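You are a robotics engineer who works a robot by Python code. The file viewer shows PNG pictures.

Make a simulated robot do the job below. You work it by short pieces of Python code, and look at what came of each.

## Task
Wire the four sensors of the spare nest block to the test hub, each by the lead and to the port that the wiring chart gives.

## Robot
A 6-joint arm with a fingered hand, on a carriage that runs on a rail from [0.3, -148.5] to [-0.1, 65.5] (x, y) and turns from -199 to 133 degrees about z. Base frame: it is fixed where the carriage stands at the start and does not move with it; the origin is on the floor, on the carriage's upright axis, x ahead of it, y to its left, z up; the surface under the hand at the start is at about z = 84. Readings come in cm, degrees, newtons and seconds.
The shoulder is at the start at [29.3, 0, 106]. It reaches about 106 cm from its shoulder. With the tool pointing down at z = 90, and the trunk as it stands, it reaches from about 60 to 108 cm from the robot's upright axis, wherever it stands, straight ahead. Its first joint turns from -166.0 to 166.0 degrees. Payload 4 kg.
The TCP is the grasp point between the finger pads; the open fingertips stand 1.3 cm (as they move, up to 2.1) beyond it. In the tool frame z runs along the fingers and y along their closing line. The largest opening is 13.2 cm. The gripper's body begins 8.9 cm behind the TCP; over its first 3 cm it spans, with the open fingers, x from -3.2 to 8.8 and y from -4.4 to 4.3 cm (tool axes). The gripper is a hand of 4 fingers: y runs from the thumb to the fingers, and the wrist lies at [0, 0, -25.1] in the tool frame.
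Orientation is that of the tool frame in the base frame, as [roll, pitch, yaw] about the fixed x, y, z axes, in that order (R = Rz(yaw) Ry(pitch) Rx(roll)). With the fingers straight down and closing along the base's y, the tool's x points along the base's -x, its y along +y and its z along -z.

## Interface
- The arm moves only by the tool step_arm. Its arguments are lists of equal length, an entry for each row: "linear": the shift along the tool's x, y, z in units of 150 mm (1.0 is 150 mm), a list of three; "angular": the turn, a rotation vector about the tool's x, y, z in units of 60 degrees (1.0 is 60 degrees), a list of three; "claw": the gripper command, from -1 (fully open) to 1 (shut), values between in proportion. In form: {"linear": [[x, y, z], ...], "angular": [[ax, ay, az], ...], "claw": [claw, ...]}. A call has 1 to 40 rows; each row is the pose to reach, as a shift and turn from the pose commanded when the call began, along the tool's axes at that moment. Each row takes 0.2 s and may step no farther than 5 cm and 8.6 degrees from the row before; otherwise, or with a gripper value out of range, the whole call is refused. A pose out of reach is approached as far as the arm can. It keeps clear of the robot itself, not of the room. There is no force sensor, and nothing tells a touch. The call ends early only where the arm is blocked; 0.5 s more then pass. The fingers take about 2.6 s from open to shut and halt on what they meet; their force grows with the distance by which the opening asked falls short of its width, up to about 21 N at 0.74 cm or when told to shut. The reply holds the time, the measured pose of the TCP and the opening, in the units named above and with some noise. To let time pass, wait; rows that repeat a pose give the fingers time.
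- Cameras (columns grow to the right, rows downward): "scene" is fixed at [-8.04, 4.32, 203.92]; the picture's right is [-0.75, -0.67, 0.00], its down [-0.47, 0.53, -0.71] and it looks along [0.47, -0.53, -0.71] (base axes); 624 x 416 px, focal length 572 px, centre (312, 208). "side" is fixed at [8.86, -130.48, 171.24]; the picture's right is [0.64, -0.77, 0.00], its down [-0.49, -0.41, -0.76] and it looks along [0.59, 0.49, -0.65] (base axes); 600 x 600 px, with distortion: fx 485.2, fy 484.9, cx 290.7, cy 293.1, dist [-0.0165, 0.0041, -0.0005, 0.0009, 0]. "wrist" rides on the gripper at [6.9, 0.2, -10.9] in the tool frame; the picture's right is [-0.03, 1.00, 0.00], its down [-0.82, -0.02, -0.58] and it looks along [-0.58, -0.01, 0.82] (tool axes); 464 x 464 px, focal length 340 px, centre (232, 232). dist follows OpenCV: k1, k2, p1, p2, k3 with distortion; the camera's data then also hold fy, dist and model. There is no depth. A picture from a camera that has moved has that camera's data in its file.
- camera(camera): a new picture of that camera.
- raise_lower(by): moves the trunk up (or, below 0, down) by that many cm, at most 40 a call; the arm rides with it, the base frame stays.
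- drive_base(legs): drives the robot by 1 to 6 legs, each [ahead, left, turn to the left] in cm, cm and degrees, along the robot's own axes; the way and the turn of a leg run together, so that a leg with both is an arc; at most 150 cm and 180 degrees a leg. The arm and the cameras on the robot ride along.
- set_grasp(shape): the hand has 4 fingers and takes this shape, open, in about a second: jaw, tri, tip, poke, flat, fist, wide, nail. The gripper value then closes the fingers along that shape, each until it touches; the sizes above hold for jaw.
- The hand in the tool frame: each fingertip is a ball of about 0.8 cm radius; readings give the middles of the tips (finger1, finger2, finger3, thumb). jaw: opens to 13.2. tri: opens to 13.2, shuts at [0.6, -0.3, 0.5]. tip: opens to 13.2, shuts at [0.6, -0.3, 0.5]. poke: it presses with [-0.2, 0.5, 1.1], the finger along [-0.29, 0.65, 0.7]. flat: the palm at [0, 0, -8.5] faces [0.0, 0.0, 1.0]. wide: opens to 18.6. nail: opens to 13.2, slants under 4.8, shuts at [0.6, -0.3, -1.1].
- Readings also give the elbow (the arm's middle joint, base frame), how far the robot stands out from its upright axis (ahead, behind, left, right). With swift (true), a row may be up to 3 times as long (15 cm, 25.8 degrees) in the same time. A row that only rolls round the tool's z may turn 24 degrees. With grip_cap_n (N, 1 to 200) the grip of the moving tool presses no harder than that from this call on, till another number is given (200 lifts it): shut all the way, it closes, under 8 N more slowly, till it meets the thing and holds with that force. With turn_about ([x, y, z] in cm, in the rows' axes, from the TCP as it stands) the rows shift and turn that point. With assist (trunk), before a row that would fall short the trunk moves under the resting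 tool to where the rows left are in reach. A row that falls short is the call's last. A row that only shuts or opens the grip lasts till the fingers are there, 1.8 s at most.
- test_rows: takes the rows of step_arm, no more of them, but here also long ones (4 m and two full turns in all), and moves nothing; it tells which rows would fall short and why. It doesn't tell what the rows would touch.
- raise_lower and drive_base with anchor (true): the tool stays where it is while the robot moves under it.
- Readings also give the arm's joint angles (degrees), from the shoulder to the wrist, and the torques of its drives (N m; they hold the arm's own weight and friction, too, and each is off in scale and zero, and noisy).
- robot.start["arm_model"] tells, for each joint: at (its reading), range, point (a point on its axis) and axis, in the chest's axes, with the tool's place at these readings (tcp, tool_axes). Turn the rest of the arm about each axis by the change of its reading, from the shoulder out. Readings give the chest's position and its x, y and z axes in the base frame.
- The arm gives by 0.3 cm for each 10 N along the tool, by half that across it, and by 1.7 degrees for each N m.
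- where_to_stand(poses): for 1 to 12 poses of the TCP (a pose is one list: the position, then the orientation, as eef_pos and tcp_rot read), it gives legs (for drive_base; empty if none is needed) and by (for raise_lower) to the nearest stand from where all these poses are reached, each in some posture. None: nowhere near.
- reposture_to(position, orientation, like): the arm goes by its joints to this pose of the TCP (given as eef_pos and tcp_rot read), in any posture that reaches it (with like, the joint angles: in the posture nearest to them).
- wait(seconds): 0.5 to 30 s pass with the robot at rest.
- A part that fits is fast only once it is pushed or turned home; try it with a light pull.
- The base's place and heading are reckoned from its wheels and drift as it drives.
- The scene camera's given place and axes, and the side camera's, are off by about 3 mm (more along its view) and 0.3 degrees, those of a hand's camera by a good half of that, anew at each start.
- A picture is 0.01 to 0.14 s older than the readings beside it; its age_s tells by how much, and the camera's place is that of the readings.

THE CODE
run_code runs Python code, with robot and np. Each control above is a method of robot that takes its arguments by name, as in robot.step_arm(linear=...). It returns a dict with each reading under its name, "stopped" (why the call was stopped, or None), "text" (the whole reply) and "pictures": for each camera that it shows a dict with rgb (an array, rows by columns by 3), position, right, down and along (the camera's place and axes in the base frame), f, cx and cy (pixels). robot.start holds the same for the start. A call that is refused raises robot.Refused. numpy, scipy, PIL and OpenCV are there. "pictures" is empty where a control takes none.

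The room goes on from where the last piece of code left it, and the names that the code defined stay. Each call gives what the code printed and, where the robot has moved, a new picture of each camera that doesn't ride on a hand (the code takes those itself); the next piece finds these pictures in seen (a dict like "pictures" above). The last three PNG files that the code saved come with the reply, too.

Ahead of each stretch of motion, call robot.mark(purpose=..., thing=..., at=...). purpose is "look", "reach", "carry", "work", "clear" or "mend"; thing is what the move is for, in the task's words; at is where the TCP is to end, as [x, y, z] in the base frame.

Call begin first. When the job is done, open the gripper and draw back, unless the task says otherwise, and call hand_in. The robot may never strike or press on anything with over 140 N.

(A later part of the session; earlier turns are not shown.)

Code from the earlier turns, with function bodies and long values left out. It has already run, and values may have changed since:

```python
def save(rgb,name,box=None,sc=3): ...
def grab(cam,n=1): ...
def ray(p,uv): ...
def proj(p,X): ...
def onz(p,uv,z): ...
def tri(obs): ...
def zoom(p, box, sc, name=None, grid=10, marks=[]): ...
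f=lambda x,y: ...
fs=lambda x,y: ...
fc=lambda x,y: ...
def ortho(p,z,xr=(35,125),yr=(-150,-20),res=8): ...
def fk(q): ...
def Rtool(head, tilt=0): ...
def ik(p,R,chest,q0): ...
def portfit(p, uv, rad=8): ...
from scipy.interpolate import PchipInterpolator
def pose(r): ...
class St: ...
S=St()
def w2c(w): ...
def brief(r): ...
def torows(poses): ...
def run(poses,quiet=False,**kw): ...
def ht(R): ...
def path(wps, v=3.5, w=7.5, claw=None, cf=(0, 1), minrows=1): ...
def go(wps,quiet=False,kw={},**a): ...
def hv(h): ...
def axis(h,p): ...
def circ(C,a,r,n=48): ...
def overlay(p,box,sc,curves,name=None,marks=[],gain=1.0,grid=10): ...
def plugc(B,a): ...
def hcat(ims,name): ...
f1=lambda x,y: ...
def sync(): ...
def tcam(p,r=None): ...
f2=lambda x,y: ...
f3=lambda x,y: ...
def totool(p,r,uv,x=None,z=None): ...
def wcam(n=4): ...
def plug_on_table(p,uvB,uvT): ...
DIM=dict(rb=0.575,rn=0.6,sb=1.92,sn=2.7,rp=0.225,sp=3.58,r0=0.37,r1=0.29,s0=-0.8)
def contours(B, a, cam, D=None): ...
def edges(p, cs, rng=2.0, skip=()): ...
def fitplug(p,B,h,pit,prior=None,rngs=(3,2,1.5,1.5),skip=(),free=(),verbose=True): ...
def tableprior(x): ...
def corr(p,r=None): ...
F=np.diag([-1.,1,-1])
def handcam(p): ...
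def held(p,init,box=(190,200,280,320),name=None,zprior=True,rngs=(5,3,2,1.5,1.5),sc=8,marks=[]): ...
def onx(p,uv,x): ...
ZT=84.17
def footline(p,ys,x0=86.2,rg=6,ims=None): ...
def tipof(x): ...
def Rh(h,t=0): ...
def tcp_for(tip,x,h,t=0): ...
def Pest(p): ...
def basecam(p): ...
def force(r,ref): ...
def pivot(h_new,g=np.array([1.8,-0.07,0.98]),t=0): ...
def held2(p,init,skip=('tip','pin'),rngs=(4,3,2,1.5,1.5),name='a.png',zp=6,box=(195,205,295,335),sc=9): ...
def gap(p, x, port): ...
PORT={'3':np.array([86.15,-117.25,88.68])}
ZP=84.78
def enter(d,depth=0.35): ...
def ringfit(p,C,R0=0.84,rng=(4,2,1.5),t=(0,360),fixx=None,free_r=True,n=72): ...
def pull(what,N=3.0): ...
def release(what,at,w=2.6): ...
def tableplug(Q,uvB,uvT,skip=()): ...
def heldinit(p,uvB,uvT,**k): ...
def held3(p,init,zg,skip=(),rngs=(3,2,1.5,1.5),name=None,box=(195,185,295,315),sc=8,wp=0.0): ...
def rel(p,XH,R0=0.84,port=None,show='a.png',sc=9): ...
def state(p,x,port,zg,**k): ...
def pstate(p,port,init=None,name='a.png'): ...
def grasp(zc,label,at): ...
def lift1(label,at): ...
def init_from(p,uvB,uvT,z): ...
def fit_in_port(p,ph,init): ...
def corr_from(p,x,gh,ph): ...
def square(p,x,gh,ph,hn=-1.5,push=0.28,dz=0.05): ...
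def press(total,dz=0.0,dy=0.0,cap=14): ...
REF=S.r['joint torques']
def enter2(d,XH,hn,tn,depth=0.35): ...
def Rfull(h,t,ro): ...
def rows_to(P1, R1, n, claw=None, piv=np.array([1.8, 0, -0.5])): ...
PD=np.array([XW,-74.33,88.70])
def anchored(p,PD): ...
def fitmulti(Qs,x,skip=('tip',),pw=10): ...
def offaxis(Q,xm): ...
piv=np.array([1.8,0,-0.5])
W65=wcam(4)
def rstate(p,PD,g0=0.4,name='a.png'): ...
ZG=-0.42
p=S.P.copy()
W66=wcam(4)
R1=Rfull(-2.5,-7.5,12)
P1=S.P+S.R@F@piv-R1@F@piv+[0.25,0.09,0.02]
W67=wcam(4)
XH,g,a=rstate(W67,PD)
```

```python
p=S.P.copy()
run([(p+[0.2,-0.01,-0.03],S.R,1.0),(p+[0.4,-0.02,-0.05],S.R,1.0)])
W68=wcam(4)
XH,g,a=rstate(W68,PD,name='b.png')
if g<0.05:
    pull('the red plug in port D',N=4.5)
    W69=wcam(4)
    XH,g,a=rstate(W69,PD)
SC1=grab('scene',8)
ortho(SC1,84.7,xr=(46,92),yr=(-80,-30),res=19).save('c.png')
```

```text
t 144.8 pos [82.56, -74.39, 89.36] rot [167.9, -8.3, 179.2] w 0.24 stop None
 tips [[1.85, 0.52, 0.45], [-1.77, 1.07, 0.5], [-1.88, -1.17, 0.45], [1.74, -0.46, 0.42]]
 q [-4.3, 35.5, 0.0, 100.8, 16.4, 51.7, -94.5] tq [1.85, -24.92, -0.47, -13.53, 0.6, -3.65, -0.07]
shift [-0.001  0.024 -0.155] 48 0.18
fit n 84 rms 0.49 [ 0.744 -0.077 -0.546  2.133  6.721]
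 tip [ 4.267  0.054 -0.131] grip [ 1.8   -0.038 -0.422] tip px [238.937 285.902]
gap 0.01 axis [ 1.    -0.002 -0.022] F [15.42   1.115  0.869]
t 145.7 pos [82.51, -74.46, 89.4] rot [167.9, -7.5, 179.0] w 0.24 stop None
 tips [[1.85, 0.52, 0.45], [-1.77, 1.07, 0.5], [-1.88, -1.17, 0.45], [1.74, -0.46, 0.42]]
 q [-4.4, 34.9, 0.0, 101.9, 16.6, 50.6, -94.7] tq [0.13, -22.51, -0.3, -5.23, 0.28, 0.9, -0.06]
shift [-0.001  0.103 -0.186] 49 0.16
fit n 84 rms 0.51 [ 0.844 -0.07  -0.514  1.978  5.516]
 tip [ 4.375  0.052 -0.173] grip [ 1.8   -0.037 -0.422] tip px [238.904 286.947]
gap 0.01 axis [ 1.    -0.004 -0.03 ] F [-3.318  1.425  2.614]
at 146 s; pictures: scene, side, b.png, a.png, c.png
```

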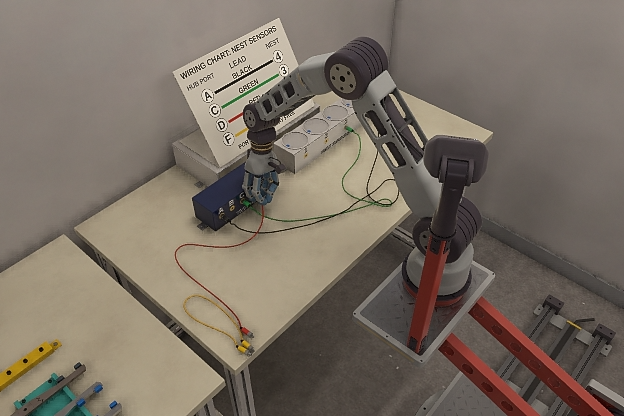

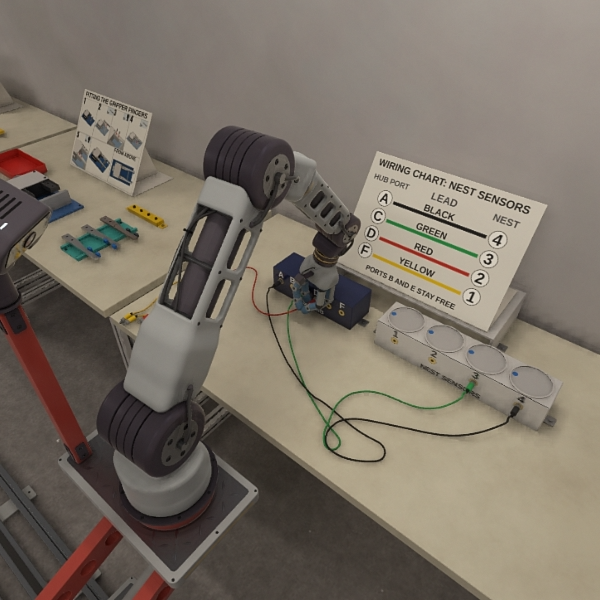

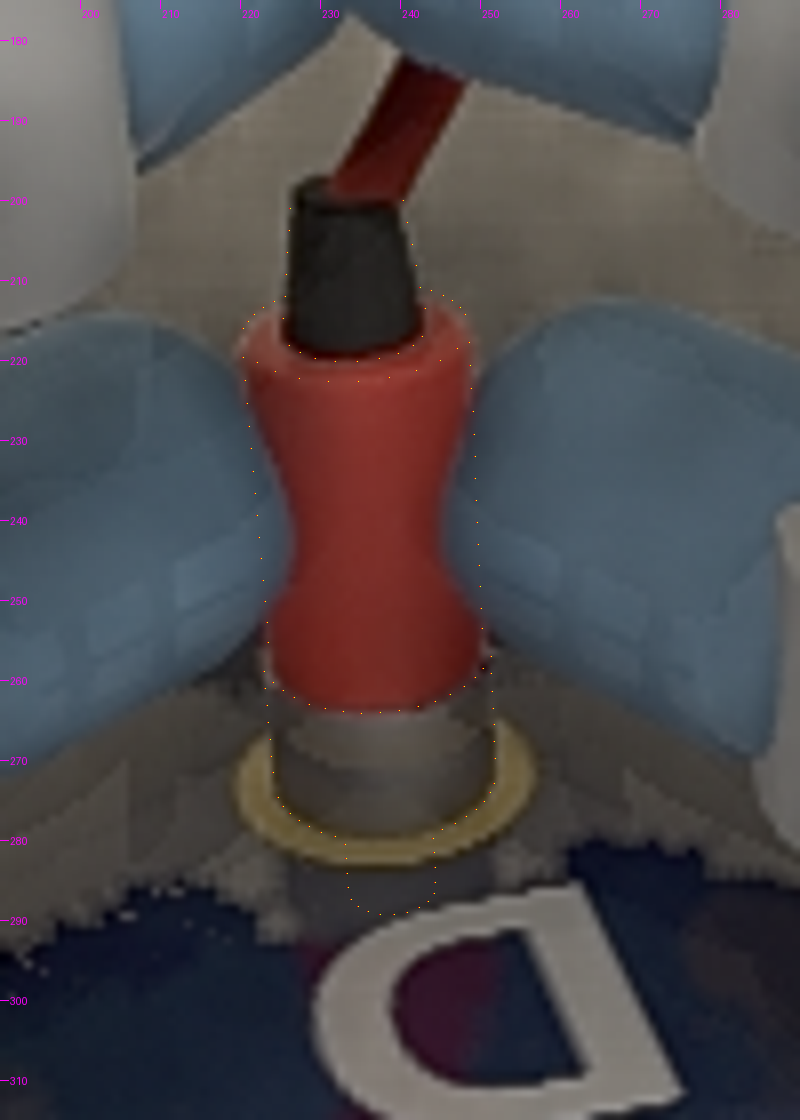

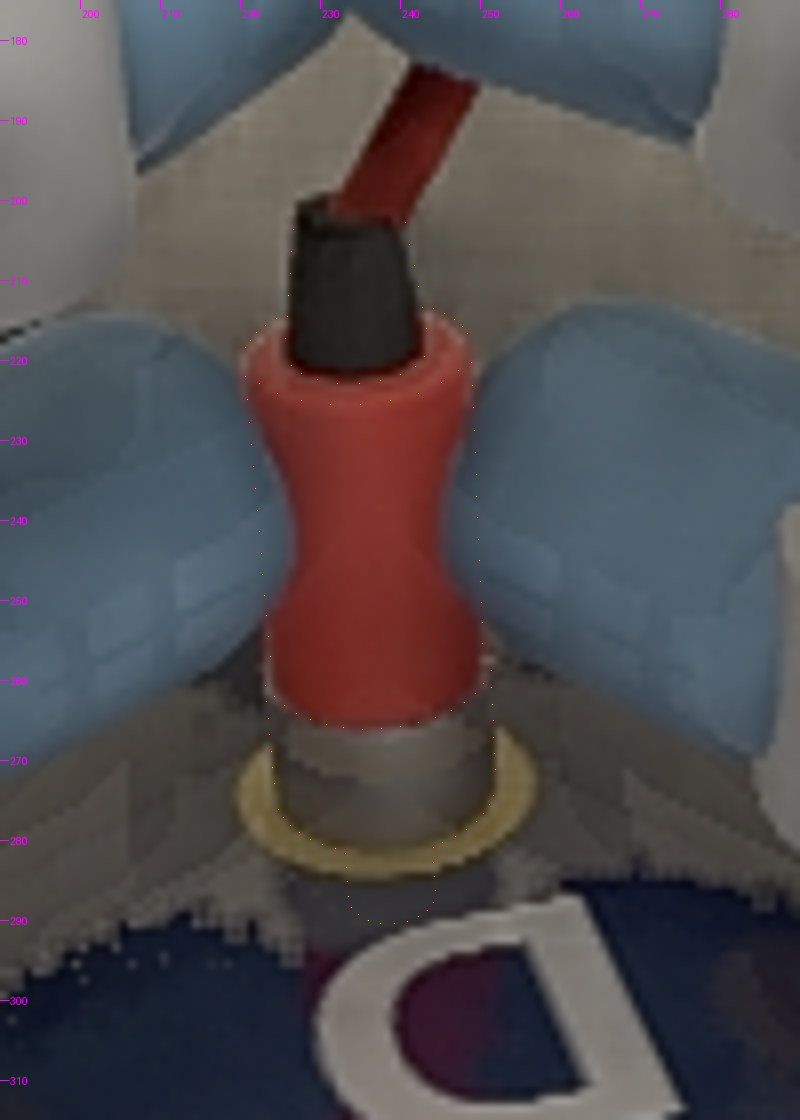

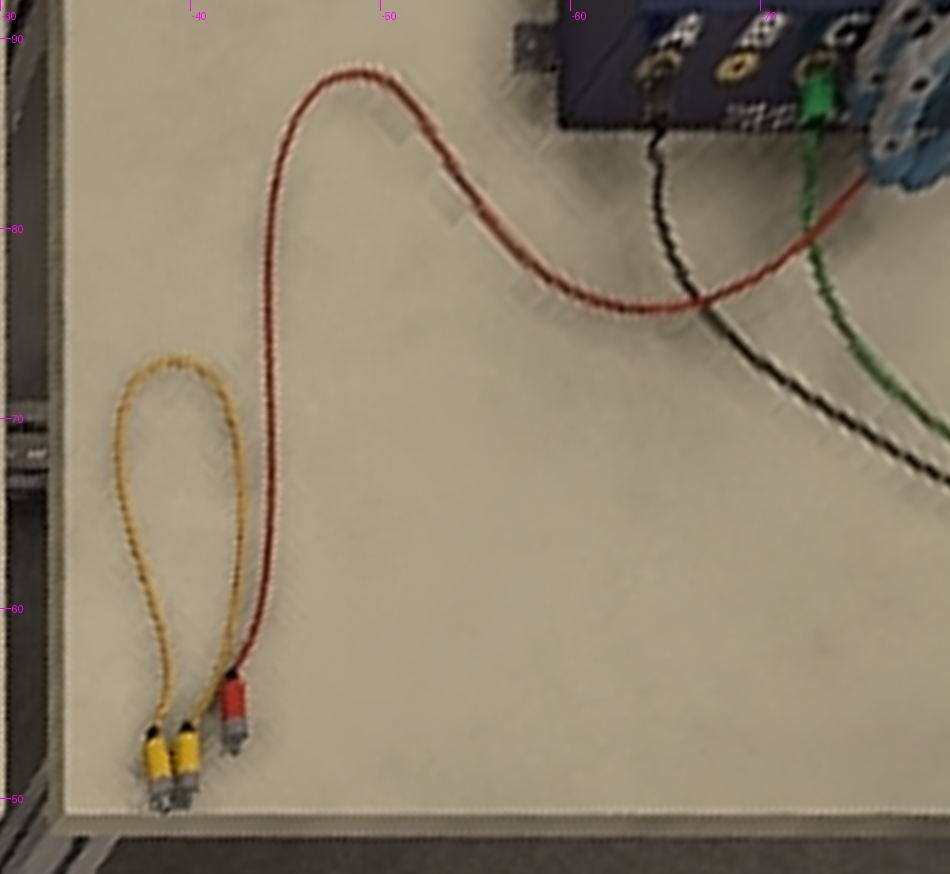

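```python
PORT['D']=PD.copy()
S.h,S.t,S.ro=-2.5,-7.5,12.0
def path(wps,v=3.5,w=7.5,claw=None,cf=(0,1),minrows=1):
    K=np.array([[*S.P,S.h,S.t,S.ro]]+[[*q[0],q[1],q[2],(q[3] if len(q)>3 else 0)] for q in wps],float)
    seg=[max(np.linalg.norm(b[:3]-a[:3])/v,np.linalg.norm(b[3:]-a[3:])/w,1e-3) for a,b in zip(K[:-1],K[1:])]
    T=np.r_[0,np.cumsum(seg)];f=PchipInterpolator(T,K)
    u=np.linspace(0,T[-1],600);Q=f(u);d=np.diff(Q,axis=0)
    cost=np.r_[0,np.cumsum(np.maximum(np.maximum(np.linalg.norm(d[:,:3],axis=1)/v,np.linalg.norm(d[:,3:],axis=1)/w),1e-9))]
    L=cost[-1];n=max(int(np.ceil(L+(1 if L>2 else 0))),minrows);wt=np.ones(n)
    if L>2: wt[0]=wt[-1]=.5
    cs=np.cumsum(wt)/wt.sum();out=[]
    for i,c in enumerate(cs):
        k=f(np.interp(c*L,cost,u))
        cl=S.claw if claw is None else S.claw+(claw-S.claw)*float(np.clip(((i+1)/n-cf[0])/(cf[1]-cf[0]),0,1))
        out.append((k[:3].copy(),Rfull(k[3],k[4],k[5]),cl))
    return out,K[-1]
def go(wps,quiet=False,kw={},**a):
    out,k=path(wps,**a);r=run(out,quiet,**kw)
    if r['stopped']:
        h,t=ht(S.R);S.h=h+360*round((k[3]-h)/360);S.t=t;S.ro=0
    else: S.h,S.t,S.ro=k[3],k[4],k[5]
    return r
release('red plug in port D',S.P+[-1,-0.5,4],w=2.1)
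robot.mark(purpose='reach',thing='red lead, cable behind the second plug',at=[66.6,-44.2,85.5])
go([(S.P+[-0.2,-0.5,2.5],-2.5,-6,11),(np.array([79.5,-72,98.]),-25,0),(np.array([72,-55,98.]),-115,0),(np.array([66.8,-44.2,90.0]),-180,0)],v=3.5,w=8,claw=w2c(0.8),cf=(.3,.6))
W70=wcam()
zoom(W70,(0,0,464,464),2,'a.png',grid=50)
ortho(basecam(W70),ZT+.3,xr=(48,76),yr=(-56,-32),res=36).save('b.png')
```

```text
t 152.1 pos [66.89, -44.13, 89.95] rot [179.9, 0.0, 0.0] w 0.79 stop None
 tips [[1.81, 1.18, 0.57], [-1.82, 1.18, 0.45], [-1.81, -1.18, 0.5], [1.84, -1.18, 0.5]]
 q [-46.7, 32.6, 0.0, 103.6, -0.2, 43.9, 137.5] tq [0.62, -22.54, -0.57, -6.23, 0.05, -0.15, -0.04]
at 152 s; pictures: scene, side, a.png, b.png
```

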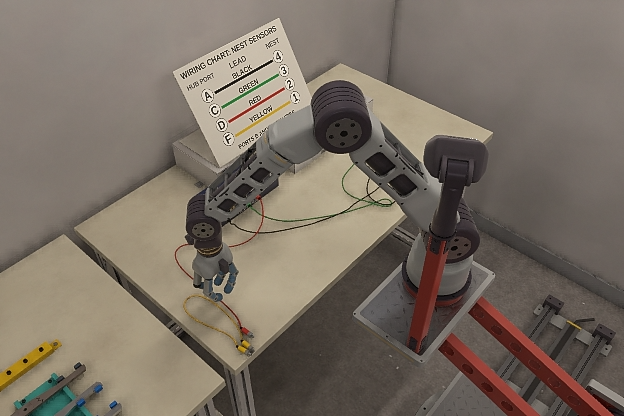

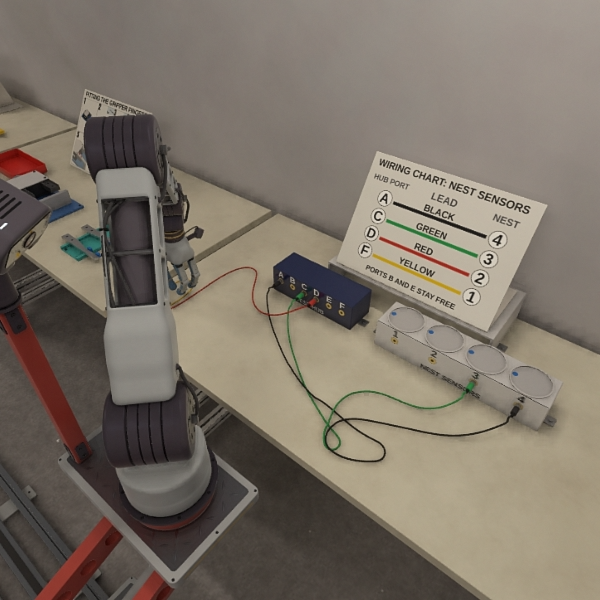

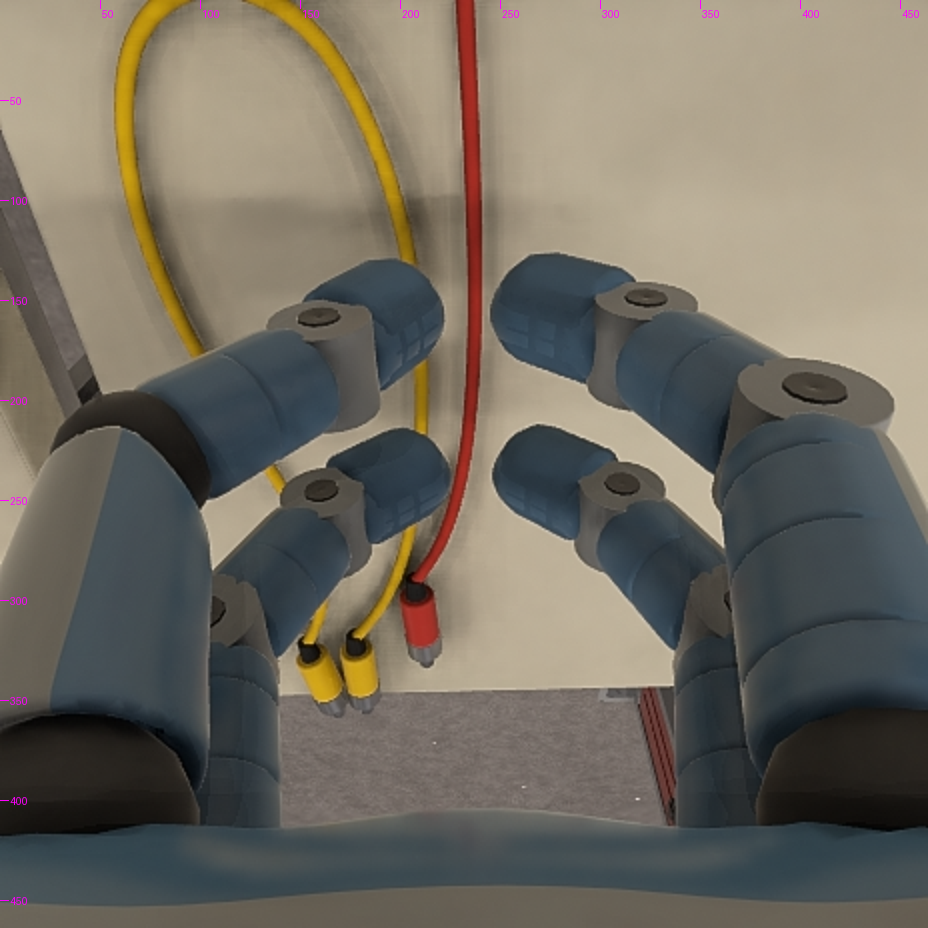

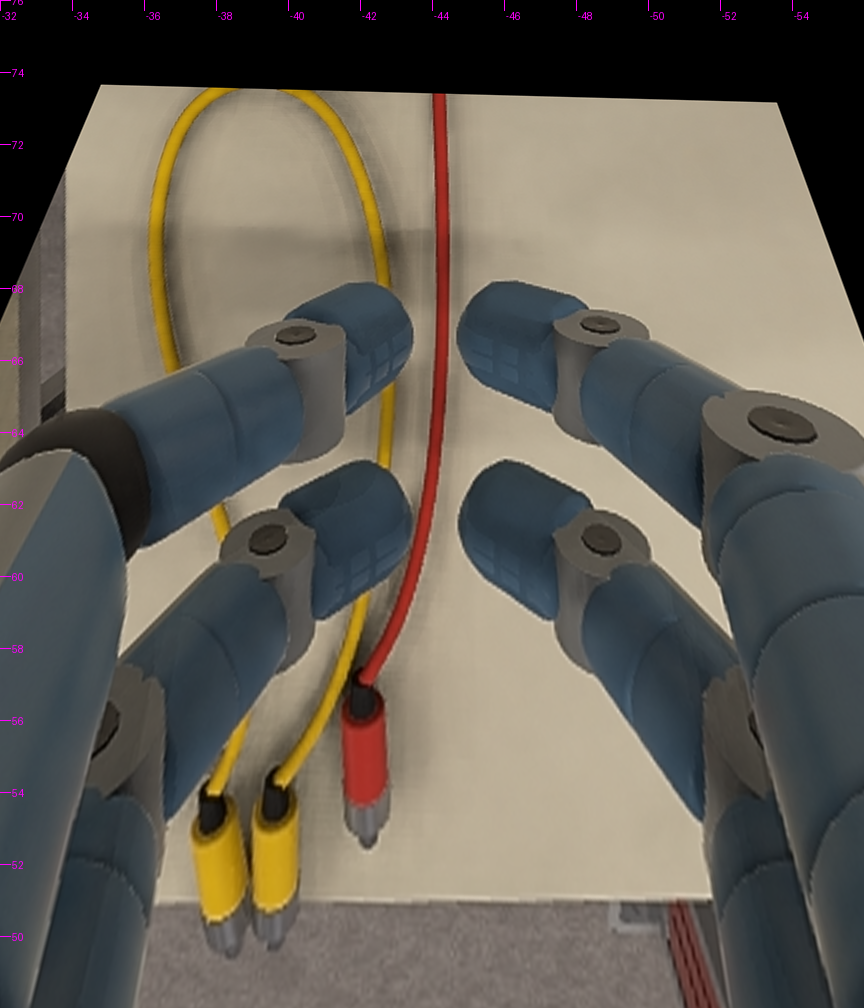

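```python
W=wcam(2)
Q=basecam(W)
zoom(W,(0,0,464,464),2,'a.png',grid=50)
ortho(Q,84.4,xr=(48,84),yr=(-62,-30),res=26).save('b.png')
Sd=grab('side',3)
ortho(Sd,84.4,xr=(45,100),yr=(-135,-30),res=10).save('c.png')
```

```text
at 152 s; pictures: a.png, b.png, c.png
```

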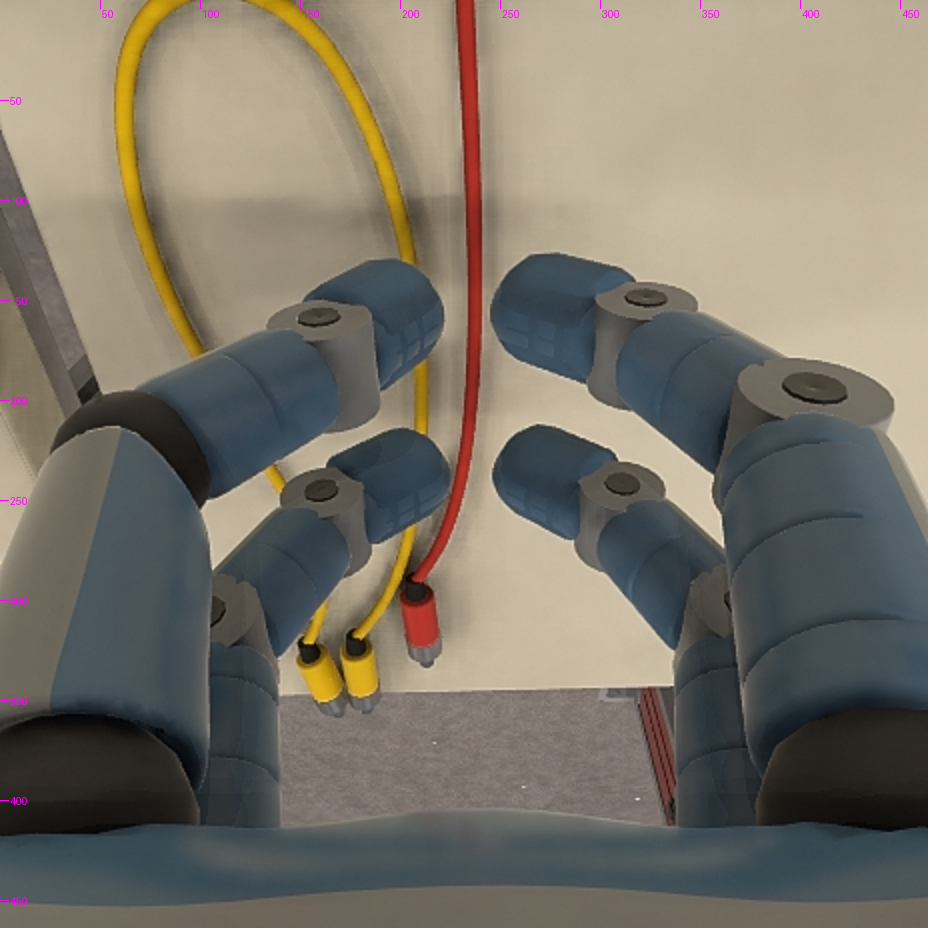

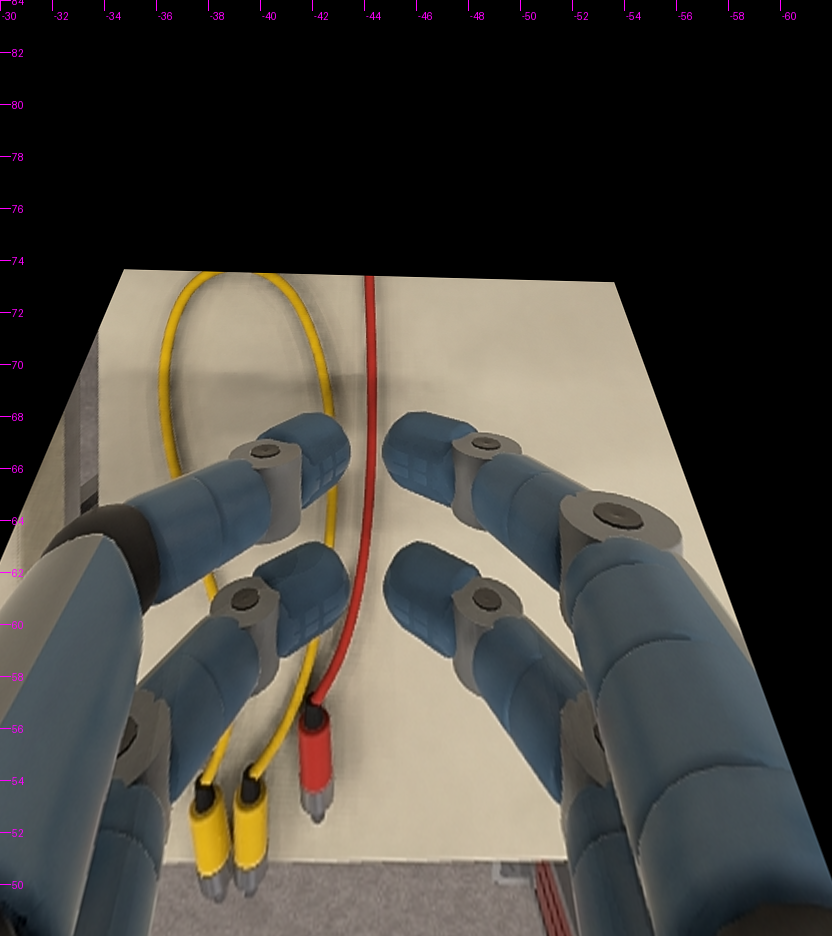

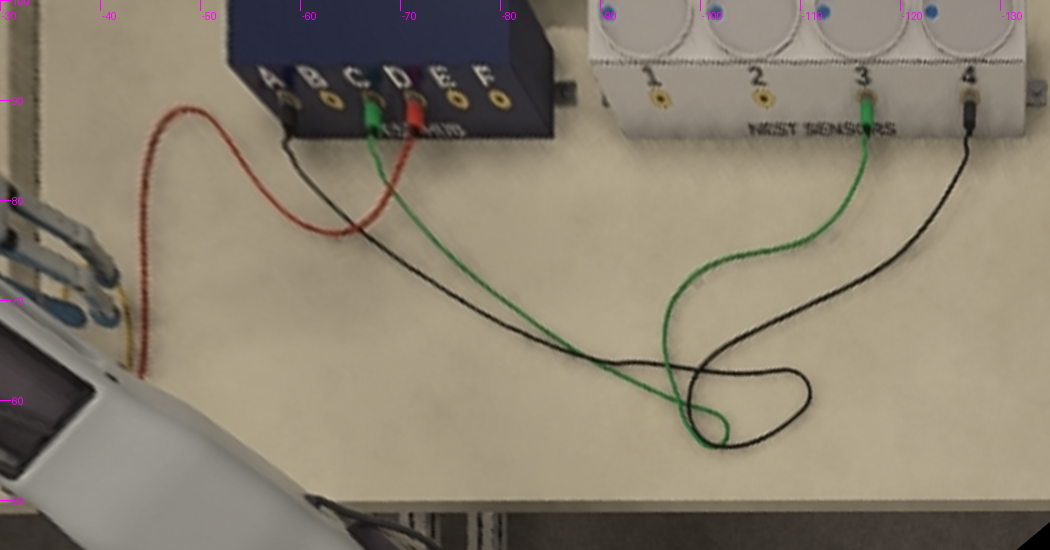

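```python
robot.mark(purpose='reach',thing='red lead (its cable, to draw the plug clear of the yellow lead)',at=[67.3,-44.25,85.35])
REF=S.r['joint torques']
go([([67.3,-44.25,86.3],-180,0),([67.3,-44.25,85.35],-180,0)],v=0.9,claw=w2c(0.15),cf=(0,.6))
print(force(S.r,REF))
W71=wcam(2);Q=basecam(W71);print(Pest(W71))
zoom(W71,(60,60,400,400),3,'a.png',grid=50)
```

```text
t 153.8 pos [67.32, -44.02, 85.7] rot [179.9, -0.2, 0.1] w 0.0 stop None
 tips [[1.76, 0.6, 0.49], [-1.74, 0.67, 0.53], [-1.79, -0.62, 0.47], [1.81, -0.58, 0.49]]
 q [-46.5, 37.0, 0.0, 104.2, -0.3, 38.9, 137.2] tq [0.42, -20.07, -0.27, -5.33, 0.03, -0.6, 0.02]
[ 0.879  1.229 -5.715]
[ 67.314 -44.081  85.623]
at 154 s; pictures: scene, side, a.png
```

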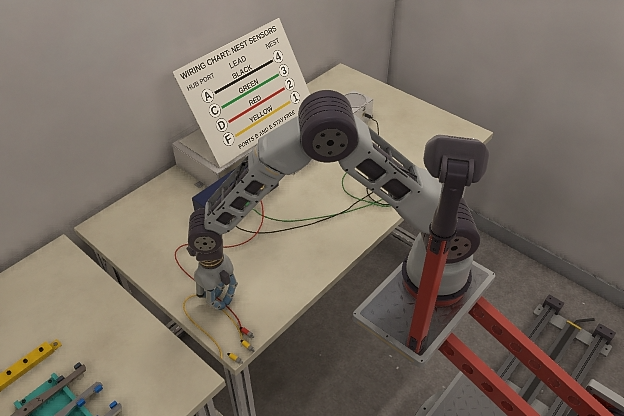

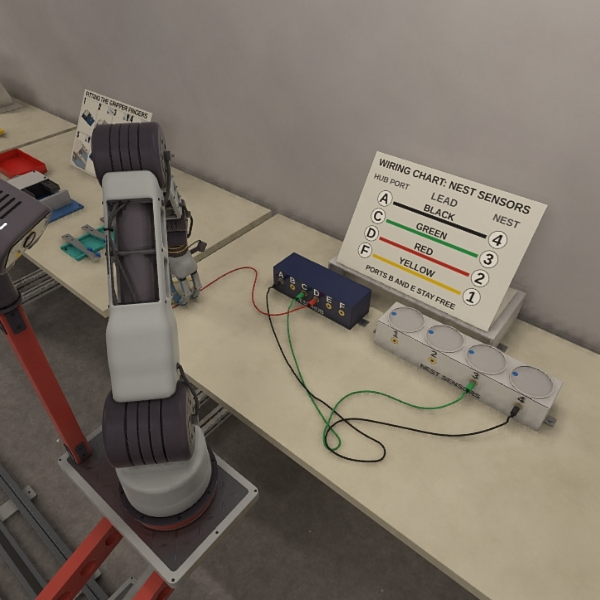

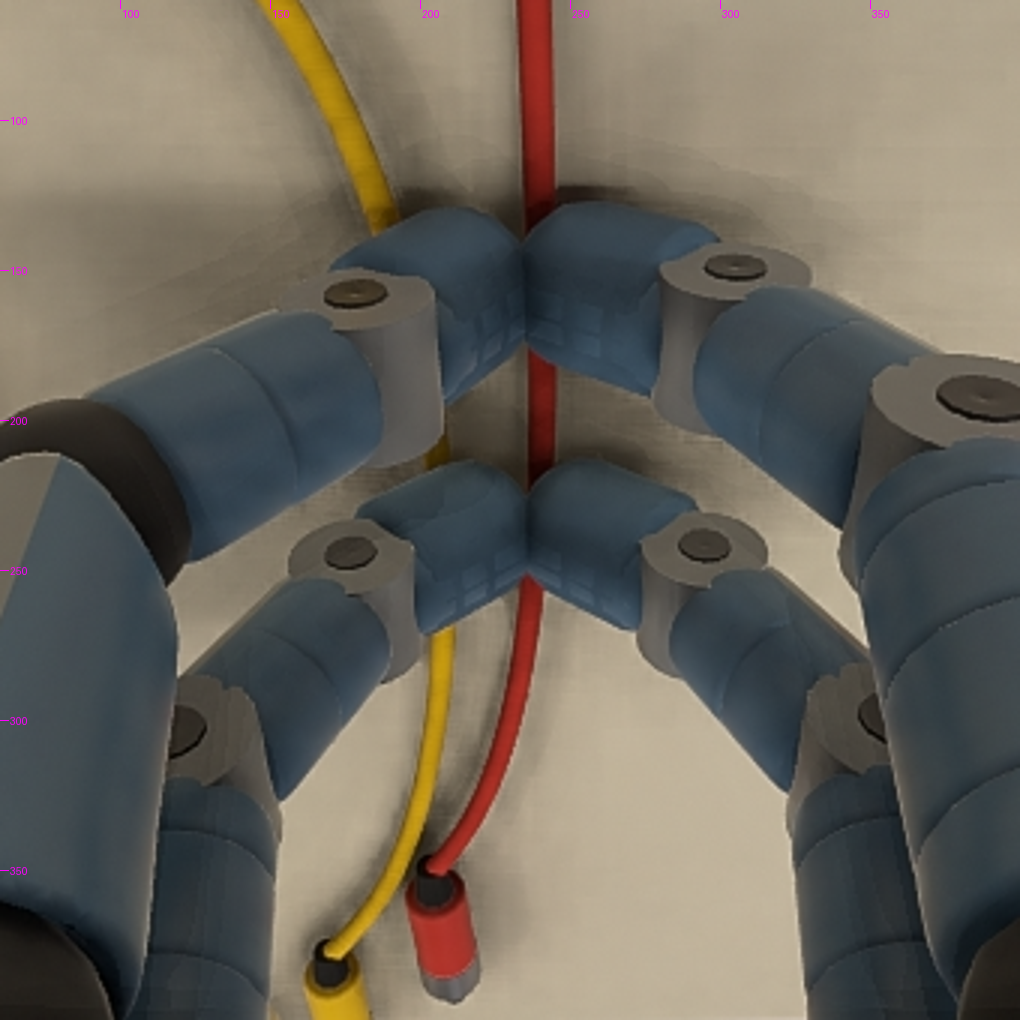

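```python
robot.mark(purpose='carry',thing='red lead (slide its free end clear of the yellow lead)',at=[67.0,-56,85.4])
go([([67.3,-45.2,85.38],-180,0),([67.2,-50,85.4],-175,0),([67.0,-56,85.4],-165,0)],v=1.3,w=3)
print(force(S.r,REF))
W72=wcam(2);Q=basecam(W72);print(Pest(W72))
zoom(W72,(0,0,464,464),2,'a.png',grid=50)
ortho(Q,84.5,xr=(48,76),yr=(-66,-34),res=26).save('b.png')
```

```text
t 156.6 pos [67.1, -56.02, 85.54] rot [-180.0, 0.0, 14.8] w 0.0 stop None
 tips [[1.82, 0.49, 0.59], [-1.81, 0.55, 0.44], [-1.79, -0.62, 0.47], [1.8, -0.55, 0.54]]
 q [-36.8, 29.6, 0.0, 119.5, 0.0, 30.9, 112.6] tq [0.15, -19.54, -0.15, -5.03, -0.06, -0.11, 0.05]
[-0.398 -0.223 -5.663]
[ 67.055 -55.974  85.52 ]
at 157 s; pictures: scene, side, a.png, b.png
```

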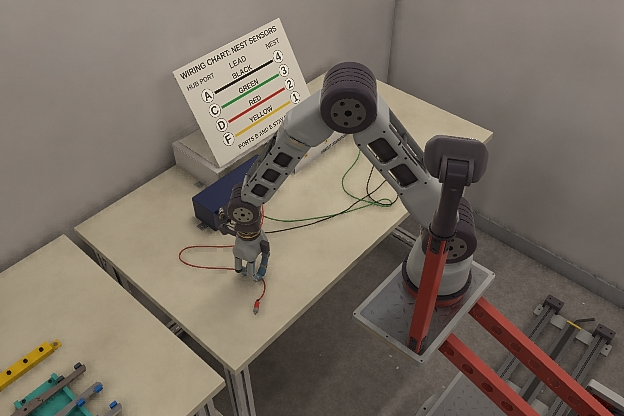

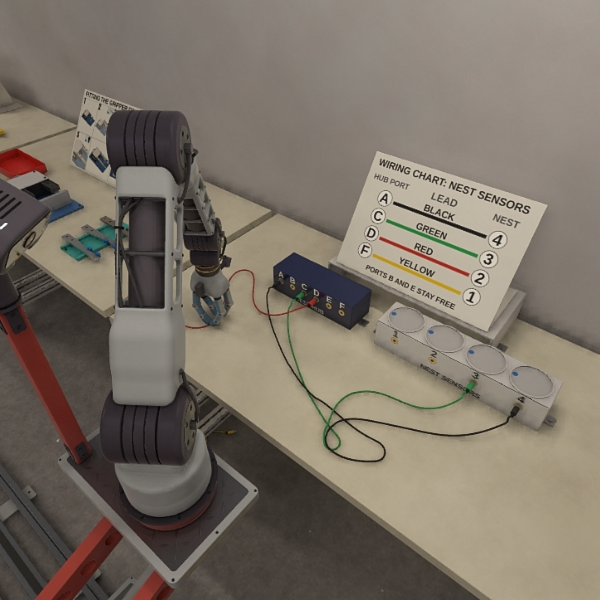

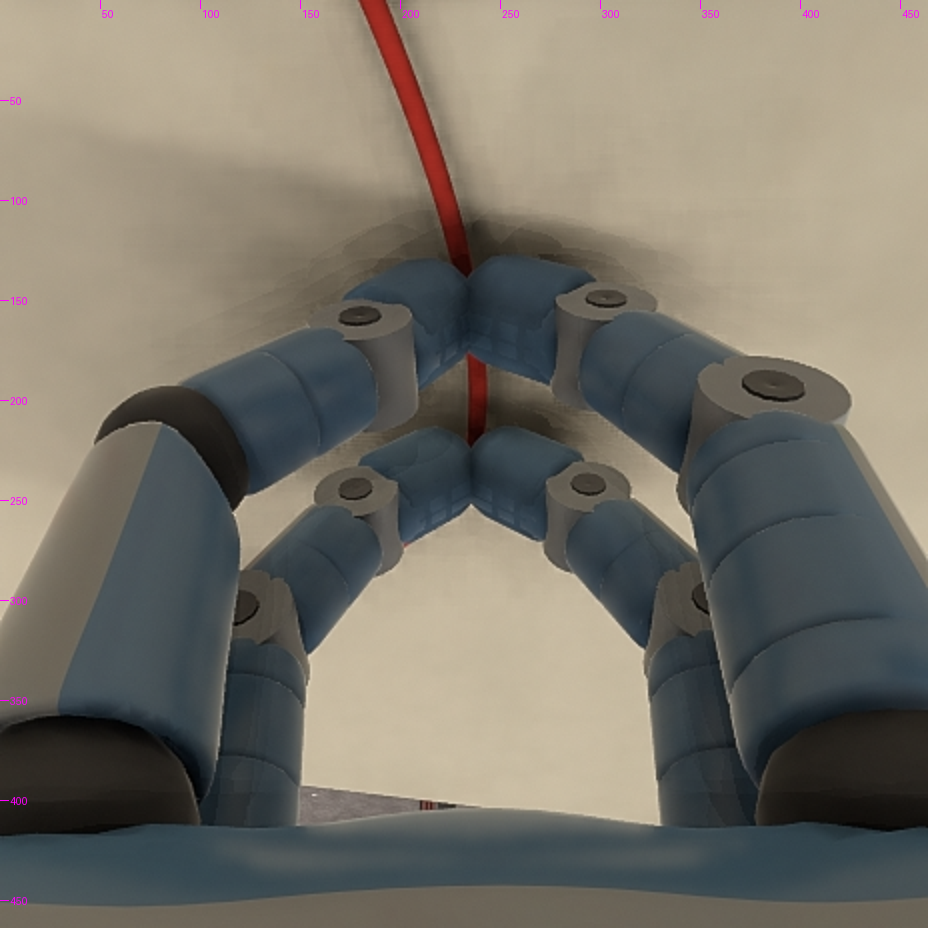

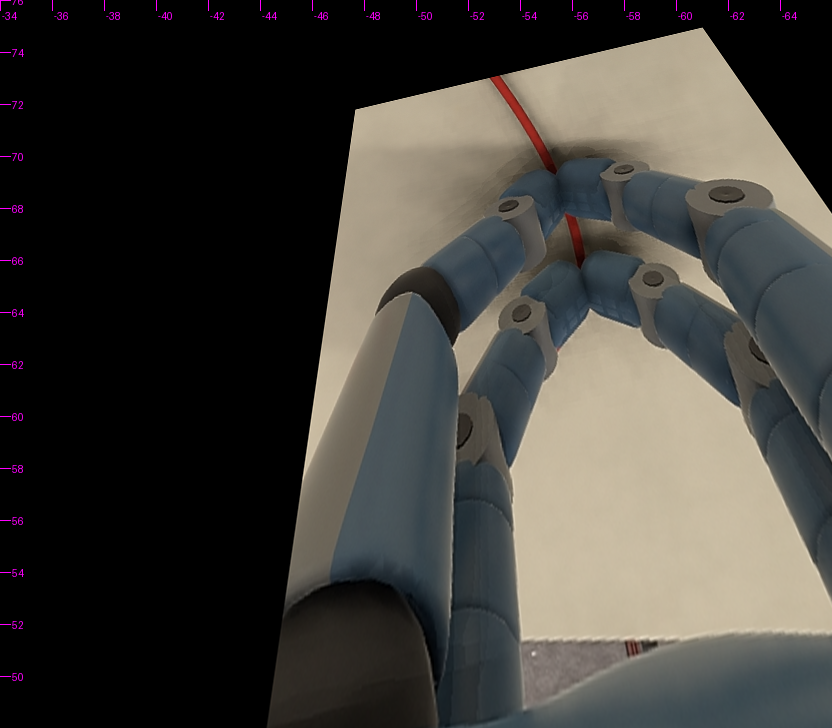

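```python
Sd=grab('side',6);Sc=grab('scene',6)
zoom(Sd,(130,330,330,530),5,'a.png',grid=20)
zoom(Sc,(180,240,420,416),4,'b.png',grid=20)
zoom(Sc,(0,0,624,416),2,'c.png',grid=50)
print(onz(Sd,(232,433),0.6))
```

```text
[ 80.736 -39.078   0.6  ]
at 162 s; pictures: a.png, b.png, c.png
```

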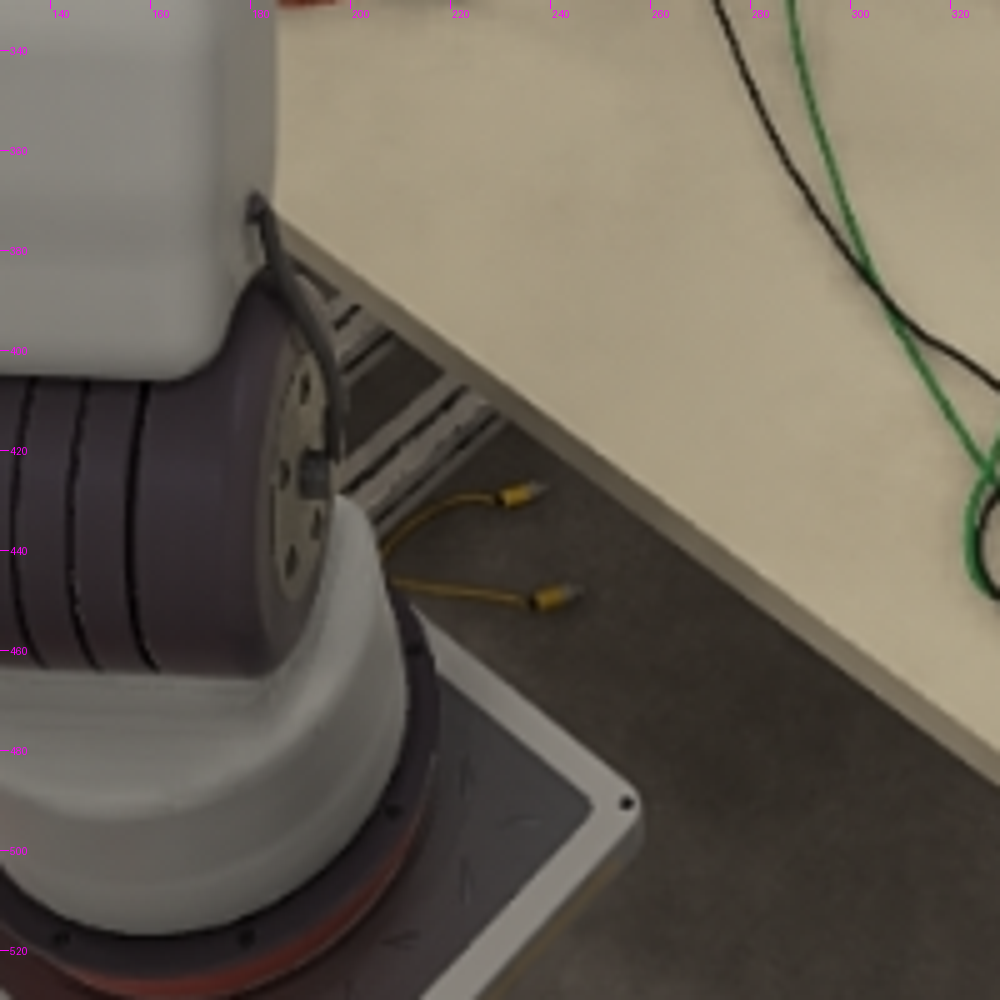

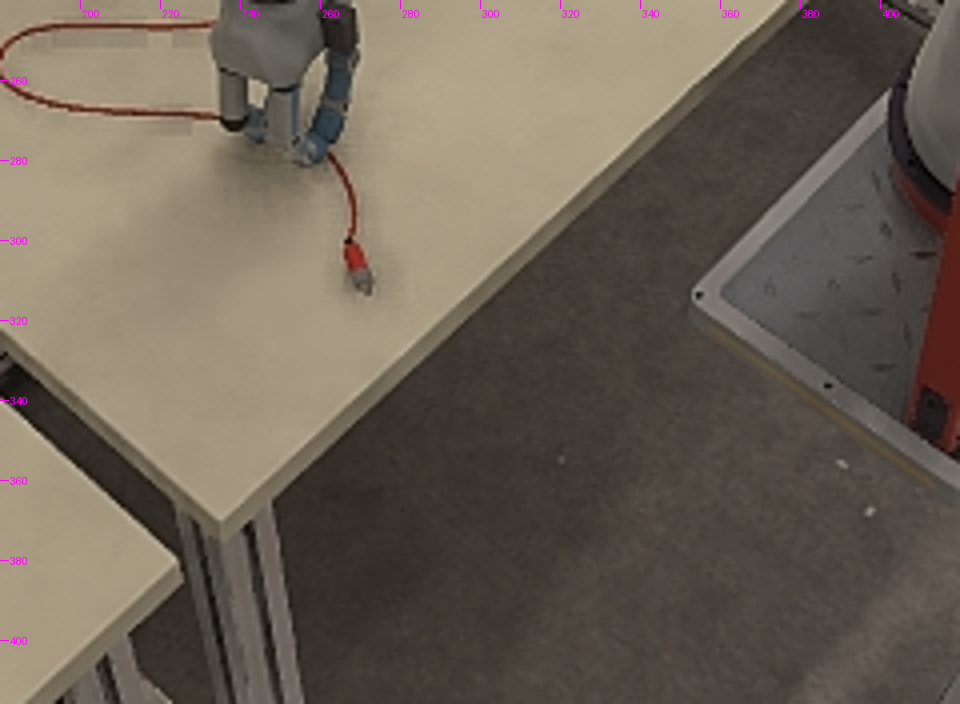

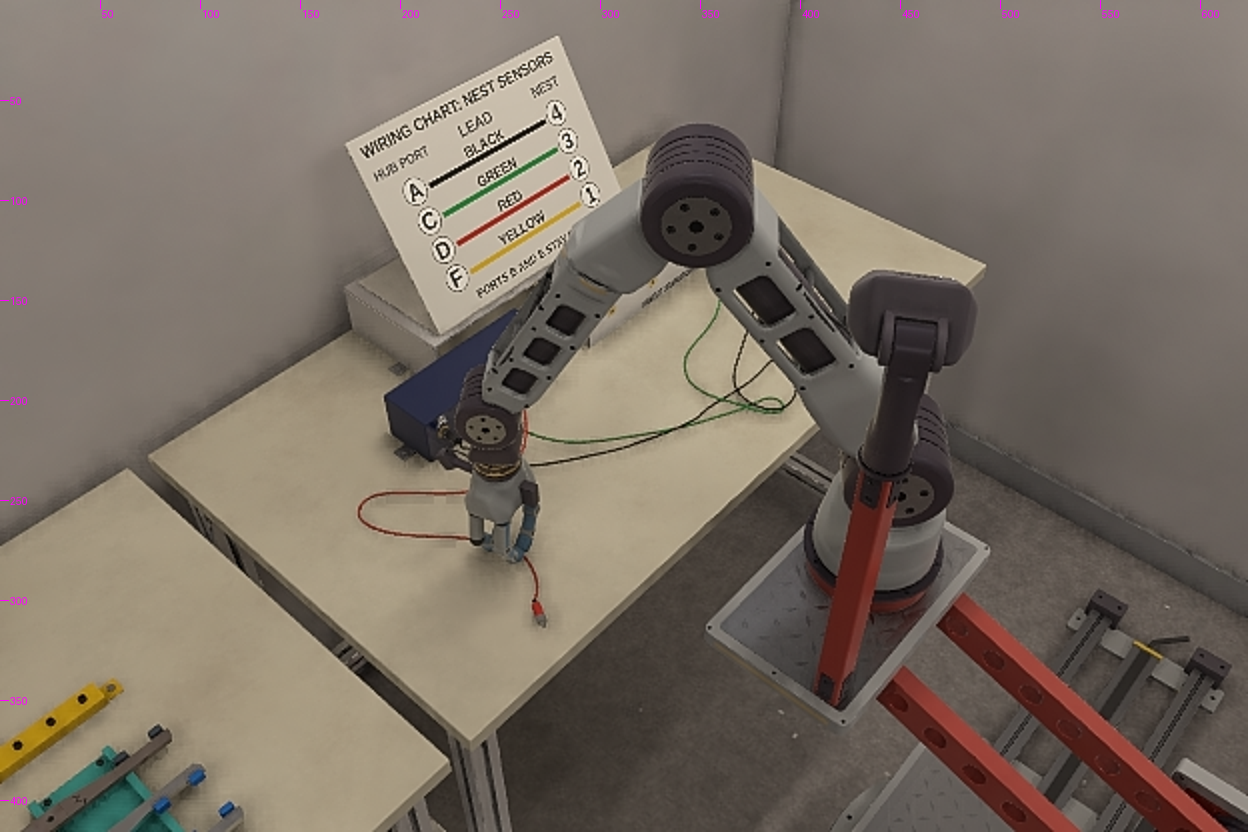

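```python
for uv in [(267.3,301.5),(272,313.5)]: print(onz(Sc,uv,ZP))
for uv in [(230,429.3),(239,427.3),(236.5,450),(246,448.5),(207,441),(208,446),(218,431)]: print(uv,onz(Sd,uv,0.6))
ortho(Sc,ZP,xr=(48,76),yr=(-66,-34),res=26).save('a.png')
print(robot.start['arm_model']);print(S.r['text'])
```

```text
[ 57.228 -51.939  84.78 ]
[ 53.795 -50.144  84.78 ]
(230, 429.3) [ 81.452 -37.2     0.6  ]
(239, 427.3) [ 84.513 -39.348   0.6  ]
(236.5, 450) [ 76.372 -45.979   0.6  ]
(246, 448.5) [ 79.269 -48.386   0.6  ]
(207, 441) [ 71.637 -34.048   0.6  ]
(208, 446) [ 70.341 -36.038   0.6  ]
(218, 431) [ 77.721 -34.025   0.6  ]
{'at': [16.18, -22.08, 0.0, 125.46, 0.0, 76.62, -106.18], 'range': [[-164.0, 164.0], [-84.0, 118.0], [0.0, 0.0], [2.0, 147.0], [-164.0, 164.0], [-115.0, 115.0], [-172.0, 172.0]], 'point': [[0.0, 0.0, -16.25], [0.0, 0.0, 0.0], [-4.59, 1.33, 11.79], [-11.74, 3.41, 40.8], [0.39, -0.11, 41.91], [24.28, -7.04, 35.99], [24.28, -7.04, 28.99]], 'axis': [[0.0, 0.0, -1.0], [0.2786, 0.9604, 0.0], [0.0, 0.0, 0.0], [0.2786, 0.9604, 0.0], [0.9343, -0.2711, -0.2315], [0.2786, 0.9604, 0.0], [0.0, 0.0, -1.0]], 'slides': [False, False, False, False, False, False, False], 'tcp': [24.28, -7.04, 10.85], 'tool_axes': [[-1.0, 0.0, 0.0], [0.0, 1.0, 0.0], [0.0, 0.0, -1.0]]}
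time: 156.6
eef_pos: [67.1, -56.02, 85.54]
tcp_rot: [-180.0, 0.0, 14.8]
width: 0.0
shape: jaw
fingertips: [[1.82, 0.49, 0.59], [-1.81, 0.55, 0.44], [-1.79, -0.62, 0.47], [1.8, -0.55, 0.54]]
joint angles: [-36.8, 29.6, 0.0, 119.5, 0.0, 30.9, 112.6]
joint torques: [0.15, -19.54, -0.15, -5.03, -0.06, -0.11, 0.05]
elbow: [48.95, -69.65, 140.5]
joints allow a turn about the tool's z of: [60.0, -280.0]
trunk travel left (down, up): [-37.5, 25.3]
robot x, y, heading: [0.14, -85.06, 0.9]
stands out: [76.5, 30.0, 173.4, 86.8]
chest position: [29.53, -84.54, 105.89]
chest axes: [[1.0, 0.0097, 0.0], [-0.0097, 1.0, 0.0], [0.0, 0.0, 1.0]]
at 162 s; pictures: a.png
```

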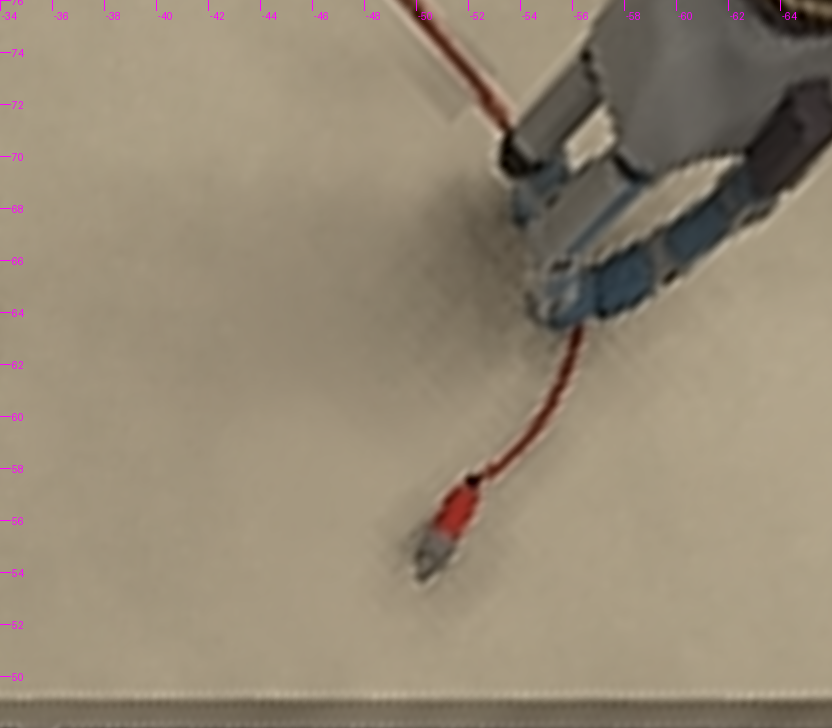

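```python
B=np.array([57.6,-52.1,ZP]);h=-207;hg=h
T=B+0.8*hv(h)-1.8*hv(hg)
robot.mark(purpose='reach',thing='free plug of the red lead',at=[T[0],T[1],83.7])
go([([67,-56,87.5],-166,0),([T[0],T[1],90],hg,0)],v=2.5,w=7,claw=w2c(3),cf=(.3,1))
W73=wcam(2);Q=basecam(W73)
zoom(W73,(0,0,464,464),2,'a.png',grid=50)
ortho(Q,ZP,xr=(48,66),yr=(-62,-42),res=40).save('b.png')
```

```text
t 163.9 pos [58.48, -52.55, 90.03] rot [179.8, -0.1, -27.2] w 2.98 stop None
 tips [[1.86, 2.2, 0.49], [-1.79, 2.19, 0.5], [-1.75, -2.26, 0.46], [1.83, -2.3, 0.49]]
 q [-47.4, 21.0, 0.0, 125.0, -0.3, 34.1, 165.4] tq [0.85, -16.29, -0.42, -5.83, 0.06, -0.04, 0.0]
at 164 s; pictures: scene, side, a.png, b.png
```

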